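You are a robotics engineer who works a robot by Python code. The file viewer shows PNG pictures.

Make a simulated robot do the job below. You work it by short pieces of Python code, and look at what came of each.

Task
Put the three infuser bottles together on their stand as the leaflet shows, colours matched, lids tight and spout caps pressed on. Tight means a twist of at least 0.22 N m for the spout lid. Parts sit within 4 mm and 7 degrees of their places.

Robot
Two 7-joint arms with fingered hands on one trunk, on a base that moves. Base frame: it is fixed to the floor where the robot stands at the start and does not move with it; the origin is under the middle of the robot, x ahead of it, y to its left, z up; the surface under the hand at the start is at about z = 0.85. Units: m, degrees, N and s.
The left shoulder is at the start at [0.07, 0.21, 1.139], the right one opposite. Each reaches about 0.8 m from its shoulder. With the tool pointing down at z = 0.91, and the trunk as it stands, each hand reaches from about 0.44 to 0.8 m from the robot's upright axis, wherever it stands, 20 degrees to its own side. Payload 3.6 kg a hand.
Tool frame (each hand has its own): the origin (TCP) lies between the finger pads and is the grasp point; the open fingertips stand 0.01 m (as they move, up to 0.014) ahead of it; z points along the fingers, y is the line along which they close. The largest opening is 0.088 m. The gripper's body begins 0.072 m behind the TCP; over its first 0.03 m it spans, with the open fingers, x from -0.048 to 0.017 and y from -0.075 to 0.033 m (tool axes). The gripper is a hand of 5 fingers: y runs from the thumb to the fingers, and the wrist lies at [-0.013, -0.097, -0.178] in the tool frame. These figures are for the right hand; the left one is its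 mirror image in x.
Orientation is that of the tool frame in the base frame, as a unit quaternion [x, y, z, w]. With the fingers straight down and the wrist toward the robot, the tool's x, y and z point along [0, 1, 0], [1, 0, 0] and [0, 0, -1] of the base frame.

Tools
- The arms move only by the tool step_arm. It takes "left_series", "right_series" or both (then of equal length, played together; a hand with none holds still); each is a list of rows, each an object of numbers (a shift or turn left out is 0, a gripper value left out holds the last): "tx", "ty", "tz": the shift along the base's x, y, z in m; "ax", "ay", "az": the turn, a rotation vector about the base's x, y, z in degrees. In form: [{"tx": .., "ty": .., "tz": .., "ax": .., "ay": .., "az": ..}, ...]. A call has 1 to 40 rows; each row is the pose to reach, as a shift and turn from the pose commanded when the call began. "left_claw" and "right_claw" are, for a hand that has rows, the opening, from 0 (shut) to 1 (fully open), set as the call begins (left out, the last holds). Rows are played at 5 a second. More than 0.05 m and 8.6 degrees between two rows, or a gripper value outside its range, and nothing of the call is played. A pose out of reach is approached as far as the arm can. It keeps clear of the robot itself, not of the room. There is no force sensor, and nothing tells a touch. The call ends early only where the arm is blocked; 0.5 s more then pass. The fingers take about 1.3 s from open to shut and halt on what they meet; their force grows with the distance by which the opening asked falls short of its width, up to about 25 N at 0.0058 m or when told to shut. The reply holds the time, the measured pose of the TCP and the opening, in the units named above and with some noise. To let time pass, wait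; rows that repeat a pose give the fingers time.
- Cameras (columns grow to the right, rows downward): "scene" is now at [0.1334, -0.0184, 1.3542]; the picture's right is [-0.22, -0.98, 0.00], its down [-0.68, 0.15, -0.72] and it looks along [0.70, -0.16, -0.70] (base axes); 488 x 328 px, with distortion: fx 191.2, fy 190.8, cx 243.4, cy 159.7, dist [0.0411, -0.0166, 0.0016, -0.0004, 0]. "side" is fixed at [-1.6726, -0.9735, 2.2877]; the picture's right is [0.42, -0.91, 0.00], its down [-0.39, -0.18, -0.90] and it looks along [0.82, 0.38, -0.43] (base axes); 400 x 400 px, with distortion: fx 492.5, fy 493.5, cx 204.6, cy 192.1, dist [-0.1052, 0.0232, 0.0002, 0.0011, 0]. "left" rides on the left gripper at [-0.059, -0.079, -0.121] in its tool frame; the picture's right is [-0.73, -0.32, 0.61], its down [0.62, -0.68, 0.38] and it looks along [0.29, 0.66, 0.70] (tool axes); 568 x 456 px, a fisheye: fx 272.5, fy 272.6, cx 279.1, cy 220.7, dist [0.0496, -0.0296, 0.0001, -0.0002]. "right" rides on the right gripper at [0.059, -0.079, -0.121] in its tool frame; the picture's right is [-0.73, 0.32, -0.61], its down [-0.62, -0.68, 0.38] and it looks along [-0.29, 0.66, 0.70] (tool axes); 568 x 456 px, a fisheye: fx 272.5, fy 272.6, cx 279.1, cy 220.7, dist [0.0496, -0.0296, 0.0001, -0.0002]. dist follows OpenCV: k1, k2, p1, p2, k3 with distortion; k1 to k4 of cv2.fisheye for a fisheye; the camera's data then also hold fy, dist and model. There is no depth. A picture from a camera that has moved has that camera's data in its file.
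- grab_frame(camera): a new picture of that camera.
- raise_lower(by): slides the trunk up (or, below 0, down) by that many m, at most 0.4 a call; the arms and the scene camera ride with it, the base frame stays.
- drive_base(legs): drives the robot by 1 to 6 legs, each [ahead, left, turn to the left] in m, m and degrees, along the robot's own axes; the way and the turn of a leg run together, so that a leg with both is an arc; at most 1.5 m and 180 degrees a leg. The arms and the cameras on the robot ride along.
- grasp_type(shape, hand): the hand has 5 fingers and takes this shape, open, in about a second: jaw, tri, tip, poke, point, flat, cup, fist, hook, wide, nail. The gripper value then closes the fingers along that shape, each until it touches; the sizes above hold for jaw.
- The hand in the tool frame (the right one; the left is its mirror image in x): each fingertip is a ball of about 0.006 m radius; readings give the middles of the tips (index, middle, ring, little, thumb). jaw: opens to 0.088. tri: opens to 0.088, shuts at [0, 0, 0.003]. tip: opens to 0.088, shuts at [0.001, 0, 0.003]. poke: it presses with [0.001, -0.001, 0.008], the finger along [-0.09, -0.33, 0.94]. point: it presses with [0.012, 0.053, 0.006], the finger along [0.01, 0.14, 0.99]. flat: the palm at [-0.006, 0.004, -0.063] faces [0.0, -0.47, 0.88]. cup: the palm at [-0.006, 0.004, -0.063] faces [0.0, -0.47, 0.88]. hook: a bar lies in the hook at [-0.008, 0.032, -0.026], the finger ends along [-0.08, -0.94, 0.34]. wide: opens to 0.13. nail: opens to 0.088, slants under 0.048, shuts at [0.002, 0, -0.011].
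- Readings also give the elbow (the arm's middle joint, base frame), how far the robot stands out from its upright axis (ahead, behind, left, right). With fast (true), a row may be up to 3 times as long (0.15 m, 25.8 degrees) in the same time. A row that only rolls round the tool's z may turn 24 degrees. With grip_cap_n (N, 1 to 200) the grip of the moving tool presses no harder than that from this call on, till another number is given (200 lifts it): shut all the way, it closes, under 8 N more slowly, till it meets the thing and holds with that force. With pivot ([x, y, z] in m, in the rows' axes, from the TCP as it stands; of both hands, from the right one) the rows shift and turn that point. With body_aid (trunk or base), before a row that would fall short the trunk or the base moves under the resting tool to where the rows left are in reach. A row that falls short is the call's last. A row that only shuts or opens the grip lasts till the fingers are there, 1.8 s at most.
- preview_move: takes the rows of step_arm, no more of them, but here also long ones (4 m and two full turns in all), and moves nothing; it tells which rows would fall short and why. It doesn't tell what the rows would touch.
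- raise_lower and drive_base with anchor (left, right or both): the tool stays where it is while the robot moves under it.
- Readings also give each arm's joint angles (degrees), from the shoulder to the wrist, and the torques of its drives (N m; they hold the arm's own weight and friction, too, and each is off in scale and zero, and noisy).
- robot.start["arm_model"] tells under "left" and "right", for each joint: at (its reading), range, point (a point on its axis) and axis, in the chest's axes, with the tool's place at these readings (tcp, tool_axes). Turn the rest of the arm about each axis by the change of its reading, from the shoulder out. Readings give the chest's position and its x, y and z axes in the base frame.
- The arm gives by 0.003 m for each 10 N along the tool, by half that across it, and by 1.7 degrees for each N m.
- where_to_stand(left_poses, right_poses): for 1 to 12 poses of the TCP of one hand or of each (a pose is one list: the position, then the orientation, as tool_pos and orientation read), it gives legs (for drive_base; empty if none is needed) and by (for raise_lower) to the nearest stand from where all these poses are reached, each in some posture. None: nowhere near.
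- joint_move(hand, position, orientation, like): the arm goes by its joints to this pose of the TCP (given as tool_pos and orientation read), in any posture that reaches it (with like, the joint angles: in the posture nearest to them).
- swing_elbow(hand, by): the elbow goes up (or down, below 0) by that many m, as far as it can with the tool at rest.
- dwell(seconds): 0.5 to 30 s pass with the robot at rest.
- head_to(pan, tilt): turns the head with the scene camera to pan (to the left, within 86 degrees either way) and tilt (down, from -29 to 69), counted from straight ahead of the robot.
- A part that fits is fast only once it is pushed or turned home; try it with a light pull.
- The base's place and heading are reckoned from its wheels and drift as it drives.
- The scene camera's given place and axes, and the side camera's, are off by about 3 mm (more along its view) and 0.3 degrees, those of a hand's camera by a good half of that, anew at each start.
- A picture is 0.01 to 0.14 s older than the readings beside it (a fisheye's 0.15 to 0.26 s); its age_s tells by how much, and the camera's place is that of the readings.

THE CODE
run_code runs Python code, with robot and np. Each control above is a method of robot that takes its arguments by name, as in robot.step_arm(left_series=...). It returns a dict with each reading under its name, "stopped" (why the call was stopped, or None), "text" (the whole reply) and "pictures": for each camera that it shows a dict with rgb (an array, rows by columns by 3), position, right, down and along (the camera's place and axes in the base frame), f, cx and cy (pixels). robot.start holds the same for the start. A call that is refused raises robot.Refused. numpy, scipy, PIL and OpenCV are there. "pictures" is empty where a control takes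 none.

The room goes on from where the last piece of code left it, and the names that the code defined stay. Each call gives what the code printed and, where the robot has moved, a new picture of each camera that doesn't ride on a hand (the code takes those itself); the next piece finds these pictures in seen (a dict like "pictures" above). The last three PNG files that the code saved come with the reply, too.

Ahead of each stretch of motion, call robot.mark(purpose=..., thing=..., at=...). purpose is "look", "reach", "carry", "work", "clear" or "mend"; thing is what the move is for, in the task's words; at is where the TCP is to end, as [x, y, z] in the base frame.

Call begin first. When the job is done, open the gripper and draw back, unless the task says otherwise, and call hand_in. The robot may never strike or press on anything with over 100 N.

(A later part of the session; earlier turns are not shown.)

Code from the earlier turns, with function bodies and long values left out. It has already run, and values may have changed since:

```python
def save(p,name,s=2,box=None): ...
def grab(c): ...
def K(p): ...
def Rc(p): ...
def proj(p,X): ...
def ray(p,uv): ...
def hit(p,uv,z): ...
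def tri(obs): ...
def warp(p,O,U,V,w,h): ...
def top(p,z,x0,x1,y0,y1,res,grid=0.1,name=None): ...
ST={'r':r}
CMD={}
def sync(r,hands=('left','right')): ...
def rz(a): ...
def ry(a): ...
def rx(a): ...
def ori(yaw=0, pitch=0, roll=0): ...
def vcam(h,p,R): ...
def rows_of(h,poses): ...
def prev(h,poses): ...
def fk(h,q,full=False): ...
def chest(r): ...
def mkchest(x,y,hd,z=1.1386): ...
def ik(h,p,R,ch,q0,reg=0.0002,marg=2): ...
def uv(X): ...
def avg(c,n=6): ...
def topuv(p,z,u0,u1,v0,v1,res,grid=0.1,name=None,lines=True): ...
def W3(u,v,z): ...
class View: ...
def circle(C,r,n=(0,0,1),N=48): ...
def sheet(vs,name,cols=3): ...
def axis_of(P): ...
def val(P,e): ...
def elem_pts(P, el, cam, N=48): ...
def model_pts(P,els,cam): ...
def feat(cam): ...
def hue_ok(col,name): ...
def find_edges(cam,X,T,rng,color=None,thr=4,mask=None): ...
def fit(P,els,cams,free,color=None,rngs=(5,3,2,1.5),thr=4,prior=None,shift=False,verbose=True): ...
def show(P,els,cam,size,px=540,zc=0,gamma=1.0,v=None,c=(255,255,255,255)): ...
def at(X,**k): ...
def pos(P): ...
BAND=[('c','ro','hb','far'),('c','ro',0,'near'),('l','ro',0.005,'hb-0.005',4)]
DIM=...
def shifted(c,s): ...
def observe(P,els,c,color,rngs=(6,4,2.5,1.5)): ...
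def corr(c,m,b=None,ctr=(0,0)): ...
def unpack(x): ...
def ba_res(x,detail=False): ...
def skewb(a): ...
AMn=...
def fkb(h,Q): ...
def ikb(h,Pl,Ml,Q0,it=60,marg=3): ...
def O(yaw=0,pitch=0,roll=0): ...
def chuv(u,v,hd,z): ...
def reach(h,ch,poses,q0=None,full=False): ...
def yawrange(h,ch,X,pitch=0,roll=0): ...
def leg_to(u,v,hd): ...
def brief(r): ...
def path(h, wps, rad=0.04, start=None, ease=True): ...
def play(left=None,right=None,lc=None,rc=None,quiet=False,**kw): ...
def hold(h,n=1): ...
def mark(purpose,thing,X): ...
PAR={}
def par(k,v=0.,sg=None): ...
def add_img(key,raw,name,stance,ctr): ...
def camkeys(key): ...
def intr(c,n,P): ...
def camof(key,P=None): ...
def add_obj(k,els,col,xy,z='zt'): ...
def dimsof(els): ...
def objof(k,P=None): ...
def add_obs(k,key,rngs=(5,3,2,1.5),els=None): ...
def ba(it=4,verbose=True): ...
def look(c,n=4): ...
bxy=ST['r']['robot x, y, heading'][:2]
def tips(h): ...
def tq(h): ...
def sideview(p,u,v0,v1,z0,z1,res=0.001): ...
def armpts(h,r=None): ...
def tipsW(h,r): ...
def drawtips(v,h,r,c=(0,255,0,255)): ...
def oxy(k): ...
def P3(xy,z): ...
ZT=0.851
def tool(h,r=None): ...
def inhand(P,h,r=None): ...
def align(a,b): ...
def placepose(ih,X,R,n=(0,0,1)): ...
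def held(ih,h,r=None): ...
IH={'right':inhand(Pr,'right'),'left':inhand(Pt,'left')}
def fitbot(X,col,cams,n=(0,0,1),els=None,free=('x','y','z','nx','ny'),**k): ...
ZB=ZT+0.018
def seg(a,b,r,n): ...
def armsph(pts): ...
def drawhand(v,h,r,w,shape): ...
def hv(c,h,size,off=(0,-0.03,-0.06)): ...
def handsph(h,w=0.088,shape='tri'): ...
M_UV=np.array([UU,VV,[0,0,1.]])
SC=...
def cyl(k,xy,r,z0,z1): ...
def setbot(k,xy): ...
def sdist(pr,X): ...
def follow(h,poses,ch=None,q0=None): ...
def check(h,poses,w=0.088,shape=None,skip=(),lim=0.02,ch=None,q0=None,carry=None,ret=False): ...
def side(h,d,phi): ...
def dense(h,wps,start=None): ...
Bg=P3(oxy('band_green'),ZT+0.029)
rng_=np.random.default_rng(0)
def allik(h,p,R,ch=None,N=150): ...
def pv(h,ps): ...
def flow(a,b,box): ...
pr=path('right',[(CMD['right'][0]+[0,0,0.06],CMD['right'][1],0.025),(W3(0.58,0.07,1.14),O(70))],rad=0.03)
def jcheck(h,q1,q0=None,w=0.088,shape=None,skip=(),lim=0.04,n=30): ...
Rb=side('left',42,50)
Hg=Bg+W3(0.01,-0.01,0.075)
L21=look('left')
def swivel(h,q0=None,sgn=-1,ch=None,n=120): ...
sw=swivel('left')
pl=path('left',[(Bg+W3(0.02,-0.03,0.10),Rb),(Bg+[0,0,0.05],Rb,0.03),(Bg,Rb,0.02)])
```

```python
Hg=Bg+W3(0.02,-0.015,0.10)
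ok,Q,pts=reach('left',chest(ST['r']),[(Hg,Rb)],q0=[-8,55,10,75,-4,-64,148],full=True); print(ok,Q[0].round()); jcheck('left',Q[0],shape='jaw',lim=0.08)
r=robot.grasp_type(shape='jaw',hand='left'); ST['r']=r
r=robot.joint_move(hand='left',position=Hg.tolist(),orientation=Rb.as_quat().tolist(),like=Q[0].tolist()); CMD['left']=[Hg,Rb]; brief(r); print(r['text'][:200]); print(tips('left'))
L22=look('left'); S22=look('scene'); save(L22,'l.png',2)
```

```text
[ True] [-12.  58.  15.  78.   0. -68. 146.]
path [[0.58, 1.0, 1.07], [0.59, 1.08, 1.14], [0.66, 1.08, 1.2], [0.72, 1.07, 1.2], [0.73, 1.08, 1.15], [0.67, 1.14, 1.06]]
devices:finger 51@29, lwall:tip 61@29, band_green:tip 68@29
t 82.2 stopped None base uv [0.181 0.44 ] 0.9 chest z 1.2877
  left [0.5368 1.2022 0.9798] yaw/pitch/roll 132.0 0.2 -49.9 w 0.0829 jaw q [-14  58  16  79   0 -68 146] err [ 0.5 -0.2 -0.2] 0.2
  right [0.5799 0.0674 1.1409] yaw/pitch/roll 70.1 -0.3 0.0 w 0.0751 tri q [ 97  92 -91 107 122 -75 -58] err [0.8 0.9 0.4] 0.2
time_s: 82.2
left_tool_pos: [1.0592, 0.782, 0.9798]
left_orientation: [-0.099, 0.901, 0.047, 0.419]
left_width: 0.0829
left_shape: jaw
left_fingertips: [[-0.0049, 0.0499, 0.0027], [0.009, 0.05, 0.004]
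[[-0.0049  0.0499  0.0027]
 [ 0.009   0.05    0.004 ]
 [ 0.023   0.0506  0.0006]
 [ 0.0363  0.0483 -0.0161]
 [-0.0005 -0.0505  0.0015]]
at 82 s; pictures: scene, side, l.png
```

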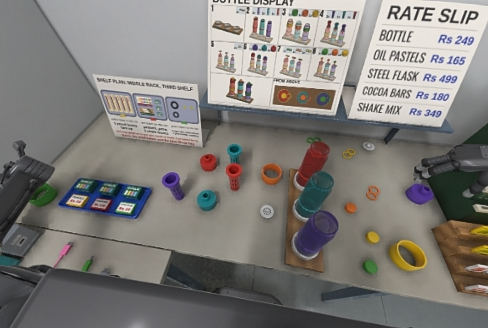

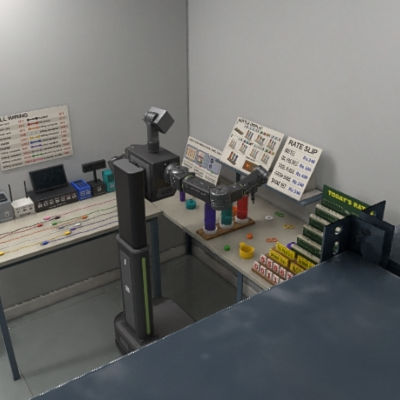

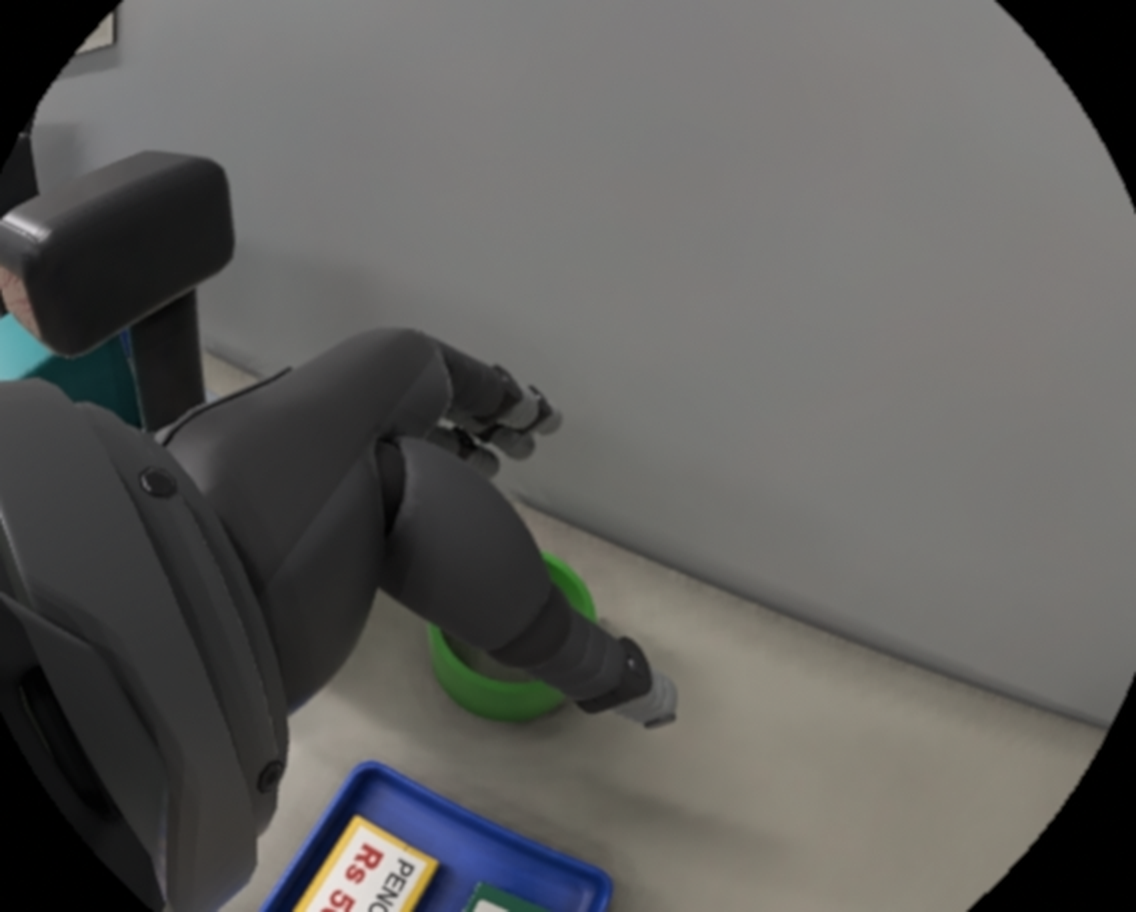

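```python
def fitp(X,els,col,cams,free=('x','y'),n=(0,0,1),extra={},**k):
    P=at(X,**{**DIM,**extra}); P['nx'],P['ny']=n[0]/n[2],n[1]/n[2]
    P=fit(P,els,cams,list(free),col,**k); a=axis_of(P)
    print('  at',uv(pos(P)),'tilt',np.degrees(uv(a)[:2]).round(1)); return P
Pg=fitp(P3(oxy('band_green'),ZT),BAND,'green',[L22,S22])
def dvec(d): return W3(np.cos(np.radians(d)),np.sin(np.radians(d)),0)
sync(ST['r'])
Bg=P3(pos(Pg),ZT+0.0295)+0.002*dvec(42)
pl=path('left',[(Bg+[0,0,0.05],Rb,0.025),(Bg,Rb,0.012)],rad=0.02)
cyl('band_green',pos(Pg),0.0373,ZT,ZT+0.037); print(pv('left',pl)); check('left',pl,lim=0.03)
v1=show(Pg,BAND,L22,0.14,zc=0.02)
r=play(left=pl)
L23=look('left'); S23=look('scene')
Pg=fitp(pos(Pg),BAND,'green',[L23]); print(inhand(Pg,'left'))
sheet([v1,drawtips(show(Pg,BAND,L23,0.14,zc=0.02,gamma=0.7),'left',ST['r'])],'a.png'); save(L23,'l.png',1.5)
```

```text
x=1.0506(0.2) y=0.8071(0.2) n [29, 34] e 0.37 
  at [0.517  1.2198 0.851 ] tilt [0. 0.]
every row is in reach
left 8 rows; ik fails [] q end [-3, 51, 6, 57, -10, -51, 153] | table:tip 6@7, band_green:thumb 6@7, tray:thumb 23@7
t 84.2 stopped None base uv [0.181 0.44 ] 0.9 chest z 1.2877
  left [0.5171 1.2199 0.8812] yaw/pitch/roll 132.0 -0.0 -49.9 w 0.0829 jaw q [ -4  50   8  58 -11 -51 152] err [-1.3 -1.3  0.7] 0.1
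  right [0.5799 0.0674 1.1409] yaw/pitch/roll 70.1 -0.3 0.0 w 0.0751 tri q [ 97  92 -91 107 122 -75 -58] err [0. 0. 0.] 0.0
x=1.0498(0.0) y=0.8080(0.1) n [30] e 0.10 
  at [0.5159 1.2202 0.851 ] tilt [0. 0.]
(array([0.0236, 0.0011, 0.0189]), array([-0.7647, -0.0001, -0.6444]))
at 84 s; pictures: scene, side, a.png, l.png
```

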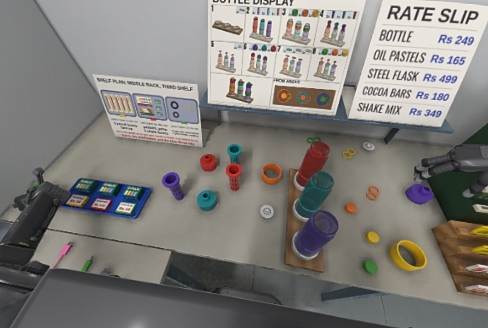

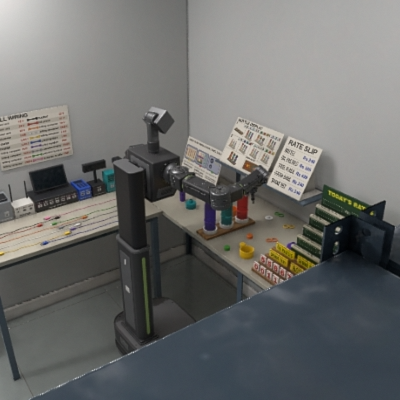

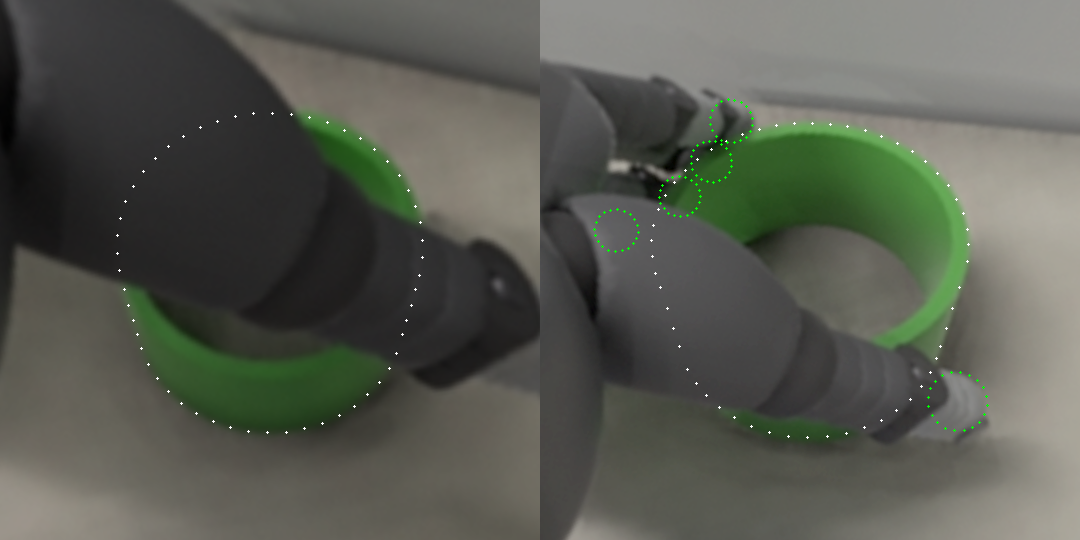

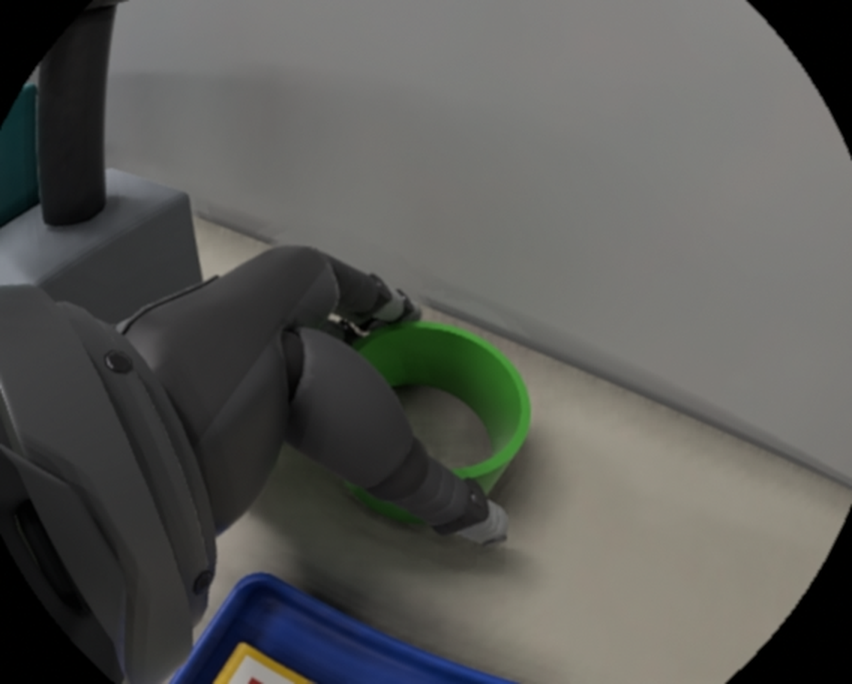

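```python
r=play(left=hold('left',3),lc=0,grip_cap_n=7); print(tips('left'))
mark('carry','green band',P3(oxy('sP'),ZB+0.104))
r=play(left=path('left',[(Bg+W3(0.01,-0.01,0.07),Rb,0.02)])); print(tips('left'))
L24=look('left'); S24=look('scene')
BANDH=[('c','ro','hb','far'),('c','ro',0,'near'),('l','ro',0.005,'hb-0.005',5),('c','ri','hb','near'),('c','ri',0,'far')]
ih=inhand(Pg,'left',L23['st']); X,n=held(ih,'left')
Pg=fitp(X,BANDH,'green',[L24],('x','y','z','nx','ny','ri'),n,extra={'ri':0.0338}); print(inhand(Pg,'left'))
sheet([drawtips(show(Pg,BANDH,L24,0.14,zc=0.02,gamma=0.7),'left',ST['r']),show(Pg,BANDH,S24,0.14,zc=0.02,gamma=0.7)],'a.png')
```

```text
t 85.4 stopped None base uv [0.181 0.44 ] 0.9 chest z 1.2877
  left [0.5171 1.2199 0.8812] yaw/pitch/roll 131.7 0.3 -50.0 w 0.0705 jaw q [ -4  50   8  58 -11 -51 152] err [-1.3 -1.3  0.7] 0.2
  right [0.5799 0.0673 1.1409] yaw/pitch/roll 70.1 -0.3 0.0 w 0.0751 tri q [ 97  92 -91 107 122 -75 -58] err [ 0.  -0.1  0. ] 0.0
[[-0.0058  0.0421  0.0032]
 [ 0.0083  0.0432  0.0024]
 [ 0.0231  0.0409  0.0005]
 [ 0.0366  0.0382 -0.011 ]
 [-0.0001 -0.0403  0.0012]]
t 87.2 stopped None base uv [0.181 0.44 ] 0.9 chest z 1.2878
  left [0.5292 1.2103 0.949 ] yaw/pitch/roll 131.7 0.3 -50.0 w 0.0705 jaw q [-11  55  15  73  -3 -63 147] err [ 0.7 -0.8 -1.5] 0.2
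  right [0.58   0.0674 1.1409] yaw/pitch/roll 70.1 -0.3 0.0 w 0.0751 tri q [ 97  92 -91 107 122 -75 -57] err [0.1 0.  0. ] 0.0
[[-0.0055  0.0427  0.0037]
 [ 0.0083  0.0432  0.0024]
 [ 0.0231  0.0409  0.0005]
 [ 0.0366  0.0382 -0.011 ]
 [-0.0001 -0.0403  0.0012]]
x=1.0543(0.1) y=0.7929(0.1) z=0.9220(0.1) nx=-0.0076(2.9) ny=0.0005(3.5) ri=0.0332(0.1) n [54] e 0.14 
  at [0.5272 1.2093 0.922 ] tilt [-0.4 -0.2]
(array([0.0221, 0.0005, 0.0157]), array([-0.7613,  0.0054, -0.6483]))
at 87 s; pictures: scene, side, a.png
```

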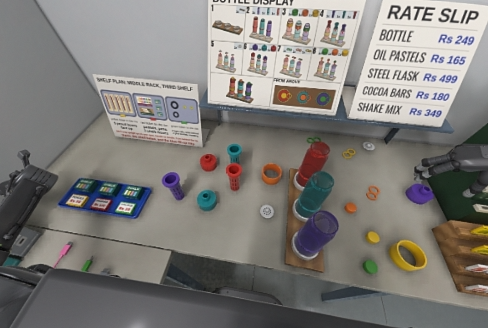

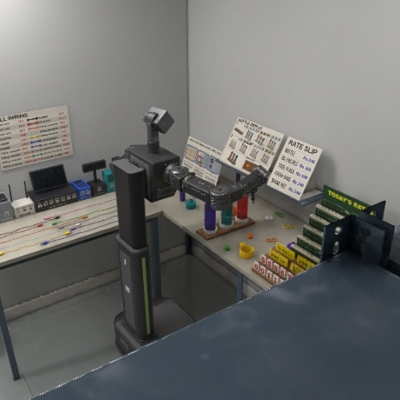

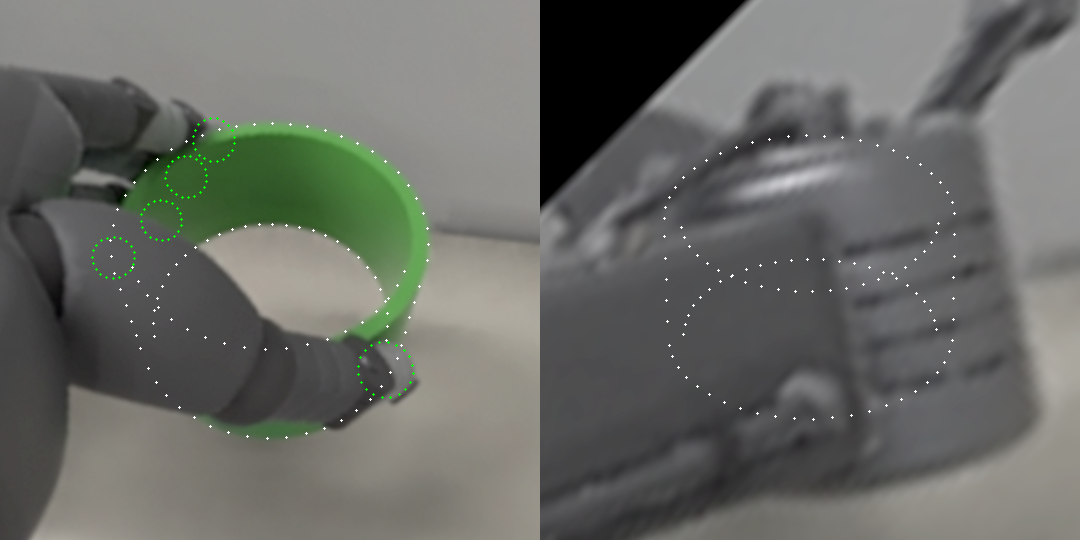

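```python
IH['left']=(np.array([0.0228,0.0008,0.017]),inhand(Pg,'left')[1]); del SC['band_green']
def ringload(ih,r=0.0373,h=0.037):
    return np.vstack([circle(ih[0]+ih[1]*z,r-0.003,ih[1],12) for z in (0.003,h-0.003)]),np.full(24,0.003)
ZTOP=ZB+0.1965; ZRID=ZB+0.075
for d in (-65,-80,-95):
    p,R=placepose(IH['left'],P3(oxy('sP'),ZTOP+0.012),side('left',d,50))
    pl=path('left',[(W3(0.60,1.08,1.04),side('left',15,50)),(W3(0.62,0.7,1.12),side('left',-50,50)),(p+[0,0,0.03],R,0.035),(p,R,0.015)],rad=0.08)
    dn=path('left',[(p+[0,0,ZRID-ZTOP-0.012],R,0.02)],start=(p,R))
    print(d,pv('left',pl+dn)); check('left',pl+dn,w=0.075,lim=0.03)
    F=follow('left',pl+dn); print([F[i][0].round().tolist() for i in (5,10,15,20,len(pl)-1)],[uv(F[i][3][3]).round(2).tolist() for i in (10,20,len(pl)-1,-1)])
```

```text
-65 left hand would fall short: row 14, 15, 16, 17, 18, 19, 20, 21, 22, 23, 24, 25, 26, 27, 28, 29, 30, 31, 32, 33, 34, 35, 36, 37 (row 14: joint 4 at its end (1 is at the shoulder); short by 0.03 m and 3.0 degrees; another posture of the arm reaches the last pose; with body_aid the robot looks for a place from which the rows are in
left 37 rows; ik fails [13, 14, 15, 16, 17, 18, 19, 20, 21, 22, 23, 24, 25, 26, 27, 28, 29, 30, 31, 32, 33, 34, 35, 36] q end [-65, 146, 47, 143, 20, -45, 171] | purple:palm 3@35, purple.neck:palm 7@34, purple.ridge:tip 8@36
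[[-34.0, 59.0, 30.0, 115.0, 10.0, -64.0, 131.0], [-41.0, 64.0, 30.0, 138.0, 20.0, -58.0, 122.0], [-42.0, 117.0, 19.0, 143.0, 8.0, -48.0, 170.0], [-65.0, 146.0, 60.0, 143.0, 34.0, -70.0, 171.0], [-65.0, 146.0, 61.0, 143.0, 29.0, -50.0, 171.0]] [[0.18, 0.93, 1.18], [0.49, 0.81, 1.39], [0.49, 0.81, 1.39], [0.49, 0.81, 1.38]]
-80 left hand would fall short: row 14, 15, 16, 17, 18, 19, 20, 21, 22, 23, 24, 25, 26, 27, 28, 29, 30, 31, 32, 33, 34, 35, 36, 37 (row 14: joint 4 at its end (1 is at the shoulder); short by 0.03 m and 4.0 degrees; another posture of the arm reaches the last pose; with body_aid the robot looks for a place from which the rows are in
left 37 rows; ik fails [13, 14, 15, 16, 17, 18, 19, 20, 21, 22, 23, 24, 25, 26, 27, 28, 29, 30, 31, 32, 33, 34, 35, 36] q end [-65, 146, 44, 143, 9, -44, 171] | purple:palm 3@35, purple.neck:palm 7@34, purple.ridge:tip 8@36
[[-34.0, 59.0, 30.0, 115.0, 10.0, -64.0, 131.0], [-41.0, 64.0, 30.0, 138.0, 20.0, -58.0, 122.0], [-41.0, 114.0, 18.0, 143.0, 8.0, -45.0, 166.0], [-65.0, 146.0, 56.0, 143.0, 27.0, -66.0, 171.0], [-65.0, 146.0, 57.0, 143.0, 17.0, -42.0, 171.0]] [[0.18, 0.93, 1.18], [0.49, 0.81, 1.39], [0.49, 0.81, 1.39], [0.49, 0.81, 1.38]]
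-95 left hand would fall short: row 14, 15, 16, 17, 18, 19, 20, 21, 22, 23, 24, 25, 26, 27, 28, 29, 30, 31, 32, 33, 34, 35, 36, 37 (row 14: joint 4 at its end (1 is at the shoulder); short by 0.03 m and 4.0 degrees; another posture of the arm reaches the last pose; with body_aid the robot looks for a place from which the rows are in
left 37 rows; ik fails [13, 14, 15, 16, 17, 18, 19, 20, 21, 22, 23, 24, 25, 26, 27, 28, 29, 30, 31, 32, 33, 34, 35, 36] q end [-65, 146, 41, 143, -2, -34, 171] | purple:palm 3@35, purple.neck:palm 7@34, purple.ridge:tip 8@36, teal:finger 26@33, teal.neck:finger 30@32
[[-34.0, 59.0, 30.0, 115.0, 10.0, -64.0, 131.0], [-41.0, 64.0, 30.0, 138.0, 20.0, -58.0, 122.0], [-39.0, 112.0, 17.0, 143.0, 8.0, -42.0, 162.0], [-64.0, 143.0, 49.0, 143.0, 14.0, -54.0, 171.0], [-65.0, 146.0, 54.0, 143.0, 6.0, -35.0, 171.0]] [[0.18, 0.93, 1.18], [0.48, 0.82, 1.38], [0.49, 0.81, 1.39], [0.49, 0.81, 1.38]]
at 87 s; pictures: scene, side
```

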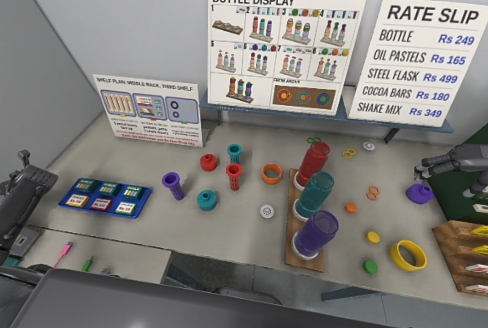

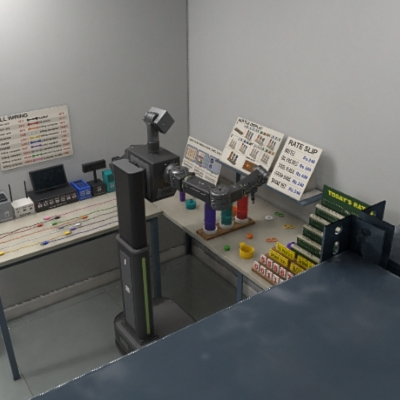

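```python
def margin(h,F):
    rg=AMn[h]['rg']; Q=np.array([f[0] for f in F]); m=np.minimum(Q-rg[:,0],rg[:,1]-Q); return float(m.min()),int(m.min(0).argmin())+1
for nm,chh in (('A',chest(ST['r'])),('B',chuv(0.10,0.30,0,1.288))):
  for d in (-70,-95):
    p,R=placepose(IH['left'],P3(oxy('sP'),ZTOP+0.012),side('left',d,50))
    Q,mg,pts=allik('left',p,R,chh); print(nm,d,[(Q[i].round().astype(int).tolist(),uv(pts[i,3]).round(2).tolist()) for i in range(0,len(Q),max(1,len(Q)//4))][:4])
p,R=placepose(IH['left'],P3(oxy('sP'),ZTOP+0.012),side('left',-85,50)); dn=path('left',[(p+[0,0,ZRID-ZTOP-0.012],R,0.02)],start=(p,R))
for u1,d1,u2,d2,z2 in [(0.66,-10,0.70,-70,1.05),(0.68,-20,0.68,-90,1.04),(0.7,10,0.72,-50,1.05),(0.70,-20,0.66,-100,1.10),(0.70,20,0.70,-60,1.04)]:
    pl=path('left',[(W3(u1,1.05,1.0),side('left',d1,50)),(W3(u2,0.72,z2),side('left',d2,50)),(W3(0.55,0.44,1.13),side('left',-85,50)),(p+[0,0,0.02],R,0.035),(p,R,0.015)],rad=0.08)
    F=follow('left',pl+dn); print((u1,d1,u2,d2,z2),margin('left',F),end=' '); check('left',pl+dn,w=0.075,lim=0.03,skip=('purple',),carry=ringload(IH['left']))
```

```text
A -70 [([-18, -20, -63, 133, 137, 78, -112], [0.17, 0.52, 1.02]), ([-17, -19, -63, 133, 137, 78, -112], [0.17, 0.53, 1.01]), ([-16, -19, -63, 133, -43, -79, 69], [0.18, 0.53, 1.01]), ([-16, -19, -63, 133, -43, -79, 69], [0.18, 0.53, 1.01])]
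A -95 [([87, 11, -106, 137, 16, -73, 154], [0.55, 0.69, 1.27]), ([72, 14, -96, 137, 14, -77, 138], [0.53, 0.71, 1.19]), ([65, 15, -91, 137, 13, -79, 130], [0.52, 0.71, 1.16]), ([65, 15, -91, 137, 13, -79, 130], [0.52, 0.71, 1.16])]
B -70 []
B -95 [([83, 51, -102, 141, 21, -45, 130], [0.38, 0.73, 1.26]), ([79, 52, -97, 141, -157, 46, -54], [0.38, 0.73, 1.24]), ([50, 49, -67, 141, -149, 55, -76], [0.34, 0.72, 1.15]), ([23, 33, -38, 141, 35, -70, 79], [0.29, 0.66, 1.05])]
(0.66, -10, 0.7, -70, 1.05) (1.0, 4) left 38 rows; ik fails [21, 22, 23, 24, 25, 27, 28, 29, 30, 31, 32, 33, 34, 35] q end [65, 8, -118, 123, -8, -79, 158] | 
(0.68, -20, 0.68, -90, 1.04) (1.0, 1) left 40 rows; ik fails [23, 24, 25, 26, 27, 28, 29, 30, 31, 32, 33, 34, 35, 36, 37, 38, 39] q end [-65, 146, 43, 143, 5, -41, 171] | 
(0.7, 10, 0.72, -50, 1.05) (1.0, 4) left 37 rows; ik fails [19, 20, 21, 22, 23, 24, 26, 27, 28, 29, 30, 31, 32, 33, 34] q end [65, 8, -118, 123, -8, -79, 158] | 
(0.7, -20, 0.66, -100, 1.1) (1.0, 1) left 41 rows; ik fails [24, 25, 26, 27, 28, 29, 30, 31, 32, 33, 34, 35, 36, 37, 38, 39, 40] q end [-65, 146, 43, 143, 5, -41, 171] | 
(0.7, 20, 0.7, -60, 1.04) (1.0, 4) left 39 rows; ik fails [21, 22, 23, 24, 25, 26, 28, 29, 30, 31, 32, 33, 34, 35, 36] q end [65, 8, -118, 123, -8, -79, 158] |
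at 87 s; pictures: none, as the robot has not moved
```

```python
def best(h,poses,ch,N=24,wr=-1):
    c,C=ch; rg=AMn[h]['rg']; n=len(poses)
    Q0=np.c_[rng_.uniform(0,130,N),rng_.uniform(0,80,N),rng_.uniform(-130,-20,N),rng_.uniform(40,130,N),rng_.uniform(-40,110,N),rng_.uniform(-70,-10,N),rng_.uniform(-40,140,N)]
    Pl=np.repeat([C.T@(p-c) for p,R in poses],N,0); Ml=np.repeat([C.T@R.as_matrix() for p,R in poses],N,0)
    Q,ep,er,pts=ikb(h,Pl,Ml,np.tile(Q0,(n,1)),it=36,marg=1)
    mg=np.minimum(Q-rg[:,0],rg[:,1]-Q).min(1); ok=(ep<0.001)&(er<0.3)&(Q[:,2]<10)&(Q[:,5]*wr>0); mg=np.where(ok,mg,-1).reshape(n,N)
    return mg.max(1).round().astype(int),Q.reshape(n,N,7)[np.arange(n),mg.argmax(1)]
tasks={'Pup':('left','sP',1.11,(-60,-80,-100,-115)),'Pdn':('left','sP',0.973,(-60,-80,-100,-115)),'Tup':('left','sT',1.11,(-70,-90,-105)),'Tdn':('left','sT',0.973,(-70,-90,-105)),'Opick':('left','band_orange',0.88,(-30,-40,-50)),
'Ypick':('right','band_yellow',0.88,(30,50,70)),'Rup':('right','sR',1.11,(70,90)),'Rdn':('right','sR',0.973,(70,90))}
for st in [(0.10,0.29,0,1.29),(0.05,0.29,0,1.29),(0.0,0.29,0,1.29),(0.0,0.29,0,1.2),(0.05,0.29,0,1.38),(0.05,0.36,0,1.29),(0.03,0.22,0,1.29)]:
    chh=chuv(*st); print(st,{k:best(h,[(P3(oxy(o),z),side(h,d,50)) for d in ds],chh)[0].tolist() for k,(h,o,z,ds) in tasks.items()})
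```

```text
(0.1, 0.29, 0, 1.29) {'Pup': [-1, -1, 5, 14], 'Pdn': [12, 13, 20, 27], 'Tup': [18, 25, 33], 'Tdn': [28, 37, 46], 'Opick': [29, 37, 45], 'Ypick': [26, 30, 39], 'Rup': [37, 53], 'Rdn': [44, 54]}
(0.05, 0.29, 0, 1.29) {'Pup': [2, 7, 15, 25], 'Pdn': [19, 21, 29, 37], 'Tup': [26, 36, 46], 'Tdn': [34, 49, 58], 'Opick': [28, 36, 45], 'Ypick': [32, 37, 46], 'Rup': [44, 52], 'Rdn': [46, 46]}
(0.0, 0.29, 0, 1.29) {'Pup': [2, 17, 26, 37], 'Pdn': [19, 30, 39, 49], 'Tup': [35, 49, 53], 'Tdn': [41, 55, 51], 'Opick': [27, 32, 34], 'Ypick': [37, 45, 55], 'Rup': [46, 43], 'Rdn': [38, 26]}
(0.0, 0.29, 0, 1.2) {'Pup': [9, 15, 25, 35], 'Pdn': [6, 20, 30, 40], 'Tup': [36, 48, 50], 'Tdn': [35, 52, 56], 'Opick': [28, 36, 47], 'Ypick': [25, 30, 40], 'Rup': [46, 44], 'Rdn': [44, 41]}
(0.05, 0.29, 0, 1.38) {'Pup': [13, 15, 23, 32], 'Pdn': [34, 36, 44, 52], 'Tup': [30, 43, 53], 'Tdn': [47, 54, 51], 'Opick': [-1, 17, 18], 'Ypick': [42, 54, -1], 'Rup': [47, 49], 'Rdn': [38, 32]}
(0.05, 0.36, 0, 1.29) {'Pup': [1, 13, 19, 28], 'Pdn': [21, 26, 33, 41], 'Tup': [22, 41, 50], 'Tdn': [29, 50, 49], 'Opick': [25, 32, 36], 'Ypick': [37, 44, 49], 'Rup': [49, 56], 'Rdn': [56, 53]}
(0.03, 0.22, 0, 1.29) {'Pup': [2, 8, 19, 29], 'Pdn': [17, 22, 32, 42], 'Tup': [30, 40, 51], 'Tdn': [42, 53, 54], 'Opick': [38, 44, 49], 'Ypick': [33, 35, 43], 'Rup': [39, 39], 'Rdn': [33, 31]}
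at 87 s; pictures: none, as the robot has not moved
```

```python
chB=chuv(0.06,0.29,0.9,1.288)
p,R=placepose(IH['left'],P3(oxy('sP'),ZTOP+0.07),side('left',-105,50))
Q,mg,pts=allik('left',p,R,chB,300); sel=[i for i in range(len(Q)) if Q[i,5]<0]
dn=path('left',[(p+[0,0,ZRID-ZTOP-0.07],R,0.02)],start=(p,R))
for i in sel[::max(1,len(sel)//6)]:
    print(Q[i].round(),uv(pts[i,3]).round(2),margin('left',follow('left',dn,chB,Q[i]))); jcheck('left',Q[i],w=0.075,lim=0.07)
```

```text
[ 101.   51. -106.  129.   57.  -25.  102.] [0.33 0.73 1.32] (14.702503746704707, 4)
path [[0.53, 1.21, 0.95], [0.71, 1.05, 0.98], [0.81, 0.86, 1.05], [0.82, 0.67, 1.13], [0.77, 0.54, 1.17], [0.68, 0.46, 1.18]]
leaflet:tip -0@16, shelf:tip 1@16, boxB:tip 40@3, devices:palm 43@0, lwall:tip 57@0, tray:tip 59@2, sign:tip 60@12, boxF:tip 65@2
[ 109.   49. -116.  129.   51.  -21.  111.] [0.33 0.72 1.35] (14.702472445606304, 4)
path [[0.53, 1.21, 0.95], [0.72, 1.04, 0.98], [0.82, 0.84, 1.06], [0.83, 0.65, 1.14], [0.76, 0.51, 1.19], [0.67, 0.45, 1.18]]
leaflet:tip -8@16, shelf:tip 3@15, boxB:tip 39@3, devices:palm 43@0, sign:tip 54@12, lwall:tip 57@0, tray:tip 58@2, boxF:tip 64@2
[ 86.  53. -90. 129.  62. -34.  92.] [0.33 0.73 1.27] (14.702059843051586, 4)
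path [[0.53, 1.21, 0.95], [0.69, 1.06, 0.97], [0.79, 0.89, 1.03], [0.81, 0.71, 1.1], [0.77, 0.57, 1.15], [0.68, 0.48, 1.17]]
shelf:tip -9@17, leaflet:tip 6@18, boxB:tip 42@3, devices:palm 43@0, lwall:tip 57@0, tray:tip 60@3, boxF:finger 65@3, sign:tip 69@13
[ 65.  50. -66. 129.  63. -47.  82.] [0.32 0.72 1.21] (14.699780420857053, 4)
path [[0.53, 1.21, 0.95], [0.67, 1.08, 0.96], [0.76, 0.92, 1.0], [0.79, 0.76, 1.06], [0.76, 0.61, 1.12], [0.68, 0.5, 1.15]]
shelf:tip -7@18, leaflet:tip 11@19, boxB:tip 34@4, devices:palm 43@0, tray:tip 55@3, boxF:tip 57@3, lwall:tip 57@0
[ 39.  34. -35. 129.  60. -69.  68.] [0.31 0.66 1.1 ] (13.051689517994404, 6)
path [[0.53, 1.21, 0.95], [0.63, 1.09, 0.93], [0.71, 0.95, 0.95], [0.75, 0.79, 1.0], [0.74, 0.64, 1.06], [0.68, 0.52, 1.12]]
boxB:tip 12@5, boxF:tip 33@4, tray:tip 36@5, leaflet:finger 36@21, shelf:finger 40@21, devices:palm 43@0, table:tip 52@6, lwall:tip 57@0
[ 128.   39. -138.  129.    1.  -12.  170.] [0.33 0.68 1.43] (2.533547213372003, 7)
path [[0.53, 1.21, 0.95], [0.74, 1.03, 1.0], [0.86, 0.8, 1.11], [0.84, 0.58, 1.21], [0.75, 0.44, 1.24], [0.66, 0.4, 1.2]]
leaflet:tip -15@14, shelf:tip 32@13, devices:palm 43@0, sign:tip 45@11, boxB:tip 46@3, lwall:tip 57@0, tray:tip 60@2, boxF:finger 66@2
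[ 128.   39. -138.  129.    1.  -12.  170.] [0.33 0.68 1.43] (2.5123865459241017, 7)
path [[0.53, 1.21, 0.95], [0.74, 1.03, 1.0], [0.86, 0.8, 1.11], [0.84, 0.58, 1.21], [0.75, 0.44, 1.24], [0.66, 0.4, 1.2]]
leaflet:tip -15@14, shelf:tip 32@13, devices:palm 43@0, sign:tip 45@11, boxB:tip 46@3, lwall:tip 57@0, tray:tip 60@2, boxF:finger 66@2
at 87 s; pictures: none, as the robot has not moved
```

```python
sync(ST['r'])
pl=path('left',[(W3(0.60,1.14,1.04),side('left',20,50))]); check('left',pl,w=0.075,lim=0.06); print(pv('left',pl))
r=play(left=pl)
r=robot.drive_base(legs=[leg_to(0.06,0.29,0)]); sync(r); brief(r)
r=robot.head_to(pan=0,tilt=50); ST['r']=r
p,R=placepose(IH['left'],P3(oxy('sP'),ZTOP+0.06)+W3(0,0.03,0),side('left',-105,50))
Q,mg,pts=allik('left',p,R,None,300); sel=[i for i in range(len(Q)) if Q[i,5]<0 and 50<Q[i,0]<105]
for i in sel[::max(1,len(sel)//3)]:
    print(Q[i].round(),uv(pts[i,3]).round(2)); jcheck('left',Q[i],w=0.075,lim=0.07)
L25=look('left'); R25=look('right'); S25=look('scene'); save(S25,'s.png',3); save(R25,'r.png',2)
```

```text
left 5 rows; ik fails [] q end [-22, 62, 23, 93, 10, -61, 134] | devices:palm 52@0
every row is in reach
t 88.7 stopped None base uv [0.181 0.44 ] 0.9 chest z 1.2875
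  left [0.5985 1.1411 1.0405] yaw/pitch/roll 110.1 0.0 -49.7 w 0.0705 jaw q [-23  62  24  94  11 -62 134] err [-1.5  1.1  0.5] 0.3
  right [0.58   0.0674 1.1409] yaw/pitch/roll 70.1 -0.2 0.2 w 0.0751 tri q [ 97  92 -91 107 122 -75 -58] err [0. 0. 0.] 0.2
t 91.2 stopped None base uv [0.058 0.287] 0.1 chest z 1.2884
  left [0.4868 0.9815 1.0418] yaw/pitch/roll 109.5 -0.3 -50.0 w 0.0686 jaw q [-23  62  25  94  11 -61 134] err [0. 0. 0.] 0.0
  right [ 0.4552 -0.0902  1.1408] yaw/pitch/roll 69.3 -0.4 -0.0 w 0.0751 tri q [ 97  93 -91 107 122 -75 -58] err [0. 0. 0.] 0.0
[  99.   59. -106.  130.   64.  -24.   90.] [0.31 0.75 1.31]
path [[0.49, 0.98, 1.04], [0.6, 0.82, 1.04], [0.65, 0.65, 1.08], [0.65, 0.5, 1.12], [0.6, 0.39, 1.15], [0.54, 0.33, 1.16]]
inf_purple:tip 60@8, purple.neck:tip 70@29
[ 81.  60. -86. 130.  68. -32.  82.] [0.3  0.75 1.26]
path [[0.49, 0.98, 1.04], [0.58, 0.84, 1.04], [0.64, 0.68, 1.07], [0.64, 0.54, 1.11], [0.6, 0.43, 1.14], [0.54, 0.35, 1.15]]
inf_purple:tip 58@9, purple.neck:tip 70@29
[ 68.  58. -72. 130.  68. -39.  77.] [0.3  0.75 1.23]
path [[0.49, 0.98, 1.04], [0.57, 0.85, 1.04], [0.63, 0.7, 1.06], [0.63, 0.57, 1.09], [0.6, 0.45, 1.13], [0.54, 0.36, 1.15]]
inf_purple:tip 53@9, purple.neck:tip 70@29
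[ 51.  53. -52. 130.  68. -50.  71.] [0.29 0.73 1.17]
path [[0.49, 0.98, 1.04], [0.56, 0.86, 1.03], [0.61, 0.73, 1.04], [0.62, 0.6, 1.07], [0.6, 0.48, 1.11], [0.54, 0.38, 1.14]]
inf_purple:tip 40@10, purple.neck:tip 70@29
at 92 s; pictures: scene, side, s.png, r.png
```

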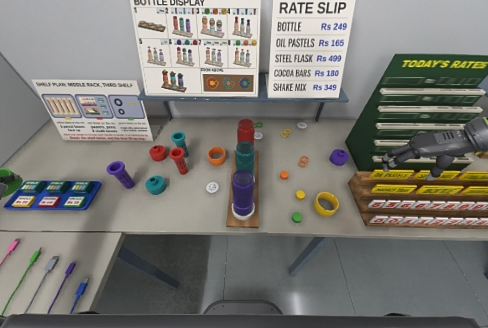

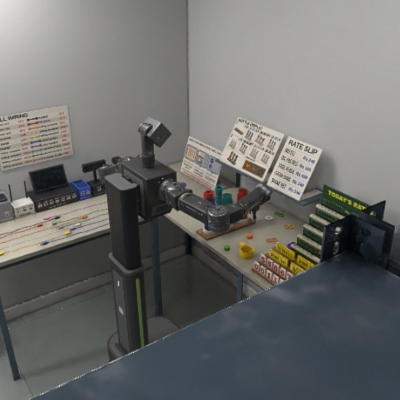

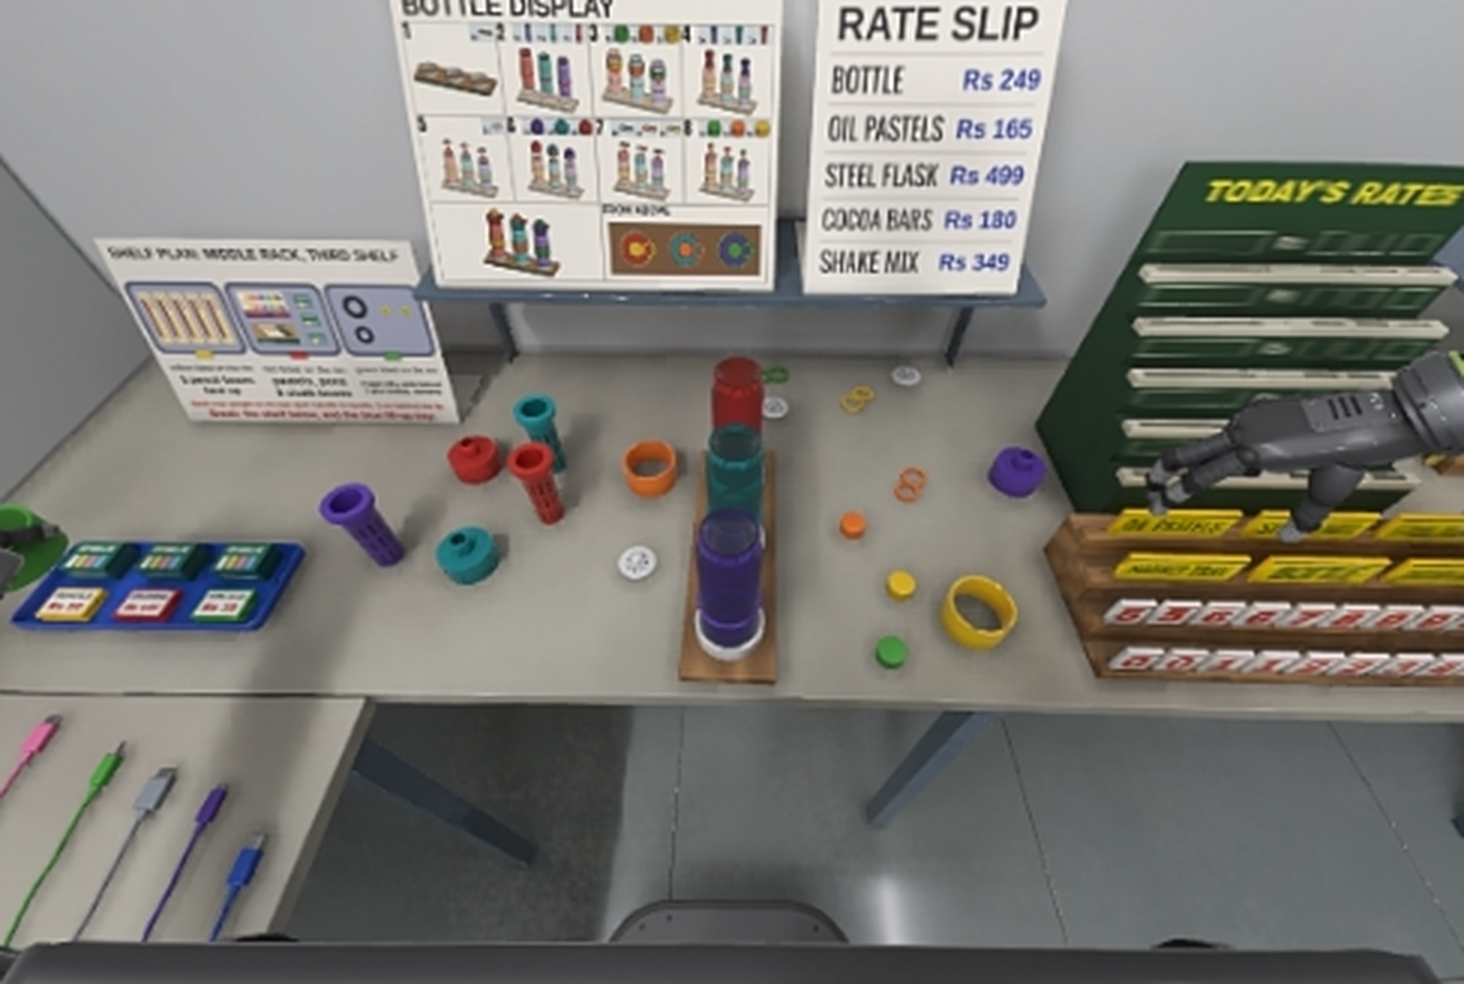

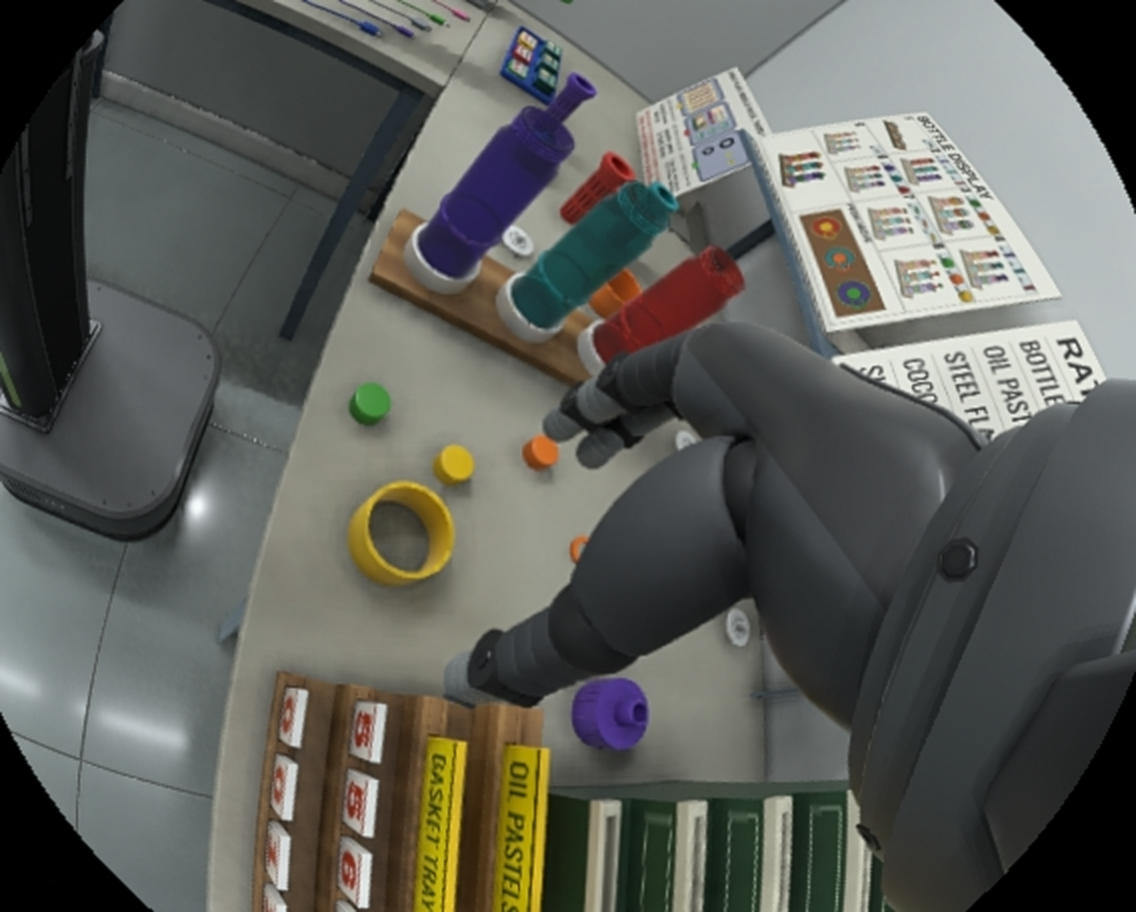

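```python
CUR={'s':2,'ctr':bxy}
def to_cur(X):
    s_=CUR['s']; b=np.array([PAR[f's.{s_}.{i}'] for i in range(3)]); ct=np.array([*CUR['ctr'],0.]); X=np.array([X[0],X[1],0.])
    return (rz(-np.degrees(b[2])).apply(X-ct-[b[0],b[1],0])+ct)[:2]
def oxy(k): return to_cur(pos(objof(k)))
def relocate(s_,views,it=3):
    CUR.update(s=s_,ctr=ST['r']['robot x, y, heading'][:2])
    for key,c,ks in views: add_img(key,c['raw'],c['name'],s_,CUR['ctr'])
    for rg in ((6,4,2.5,1.5),(2.5,1.5)):
        for key,c,ks in views:
            for k in ks.split(): add_obs(k,key,rg)
        ba(it,verbose=rg[0]<3)
relocate(3,[('S25',S25,'band_orange band_yellow cap_orange cap_yellow cap_green inf_purple inf_red lid_red lid_teal lid_purple str1 str3'),('R25',R25,'band_yellow cap_orange cap_yellow cap_green lid_purple')])
print({k:uv(oxy(k)).round(4).tolist() for k in ('sR','sT','sP','band_orange','band_yellow')})
p,R=placepose(IH['left'],P3(oxy('sP'),ZTOP+0.06)+W3(0,0.02,0),side('left',-105,50))
ok,Q,pts=reach('left',chest(ST['r']),[(p,R)],q0=[92,59,-98,130,66,-28,86],full=True); print(ok,Q[0].round()); jcheck('left',Q[0],w=0.075,lim=0.07)
mark('carry','green band',p-[0,0,0.18])
r=robot.joint_move(hand='left',position=p.tolist(),orientation=R.as_quat().tolist(),like=Q[0].tolist()); CMD['left']=[p,R]; brief(r); print(tips('left'))
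L26=look('left'); R26=look('right'); S26=look('scene'); save(L26,'l.png',2)
```

```text
scene [ 0.7  0.  -6.7] [ 0.31 -0.13 -0.22] [np.float64(-0.481), np.float64(-0.3517), np.float64(-0.0001)] sd [np.float64(0.6), np.float64(0.8), np.float64(0.9)]
left [-0.8  1.2 -2.7] [ 0.01 -0.01  0.08] [np.float64(-0.0328), np.float64(-0.0271), np.float64(-0.0002)] sd [np.float64(0.6), np.float64(0.4), np.float64(0.7)]
right [-0.5  3.1  1.3] [-0.26  0.16 -0.1 ] [np.float64(-0.134), np.float64(-0.2594), np.float64(-0.0005)] sd [np.float64(0.7), np.float64(0.5), np.float64(0.8)]
zt 0.8504 (0.9) {'rn': 27.8, 'H': 196.6, 'rb': 31.9, 'hr': 72.7, 'rr': 35.3, 'ro': 37.3, 'hb': 37.2, 'rc': 15.8, 'hc': 18.2, 'rf': 26.7, 'Hi': 117.9, 'rt': 17.0, 'rin': 16.9, 'rl': 32.8, 'hl': 34.2, 'rsi': 8.1, 'hs': 55.5, 'rs': 23.6, 'ts': 9.1, 'rso': 40.0, 'hso': 39.9, 'tb': 18.5, 'rsoi': 34.9, 'rsob': 33.6}
stance {0: [np.float64(5.4), np.float64(-0.9), 0.18], 1: [np.float64(1.2), np.float64(-2.1), 0.17], 2: [np.float64(-0.0), np.float64(0.0), -0.0], 3: [np.float64(3.1), np.float64(1.0), 0.02]}
median 0.13 worst [('cap_green', 'R0', 0.61), ('band_orange', 'R3', 0.5), ('cap_green', 'R3', 0.63), ('bot_red', 'R10', 0.51), ('band_yellow', 'L10', 0.49), ('bot_red', 'L9', 0.46), ('cap_yellow', 'S25', 0.47)]
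{'sR': [0.7137, 0.2821], 'sT': [0.5991, 0.286], 'sP': [0.4842, 0.2901], 'band_orange': [0.7314, 0.4075], 'band_yellow': [0.5073, -0.0051]}
[ True] [ 90.  57. -97. 131.  62. -29.  91.]
path [[0.49, 0.98, 1.04], [0.59, 0.83, 1.04], [0.65, 0.67, 1.07], [0.65, 0.52, 1.12], [0.6, 0.4, 1.15], [0.54, 0.33, 1.16]]
inf_purple:tip 57@8, purple.neck:tip 67@29
t 96.3 stopped None base uv [0.058 0.287] 0.1 chest z 1.2897
  left [0.4827 0.308  1.1542] yaw/pitch/roll -15.1 0.5 -49.3 w 0.0691 jaw q [ 86  58 -92 131  62 -31  89] err [-0.1 -0.5  0.3] 0.4
  right [ 0.4552 -0.0928  1.1405] yaw/pitch/roll 69.3 -0.3 0.0 w 0.0751 tri q [ 97  93 -91 107 122 -75 -58] err [-0.  -2.6 -0.3] 0.1
[[-0.0047  0.0413  0.0032]
 [ 0.0083  0.0432  0.0024]
 [ 0.0231  0.0409  0.0005]
 [ 0.0366  0.0382 -0.011 ]
 [ 0.0007 -0.0385  0.0024]]
at 96 s; pictures: scene, side, l.png
```

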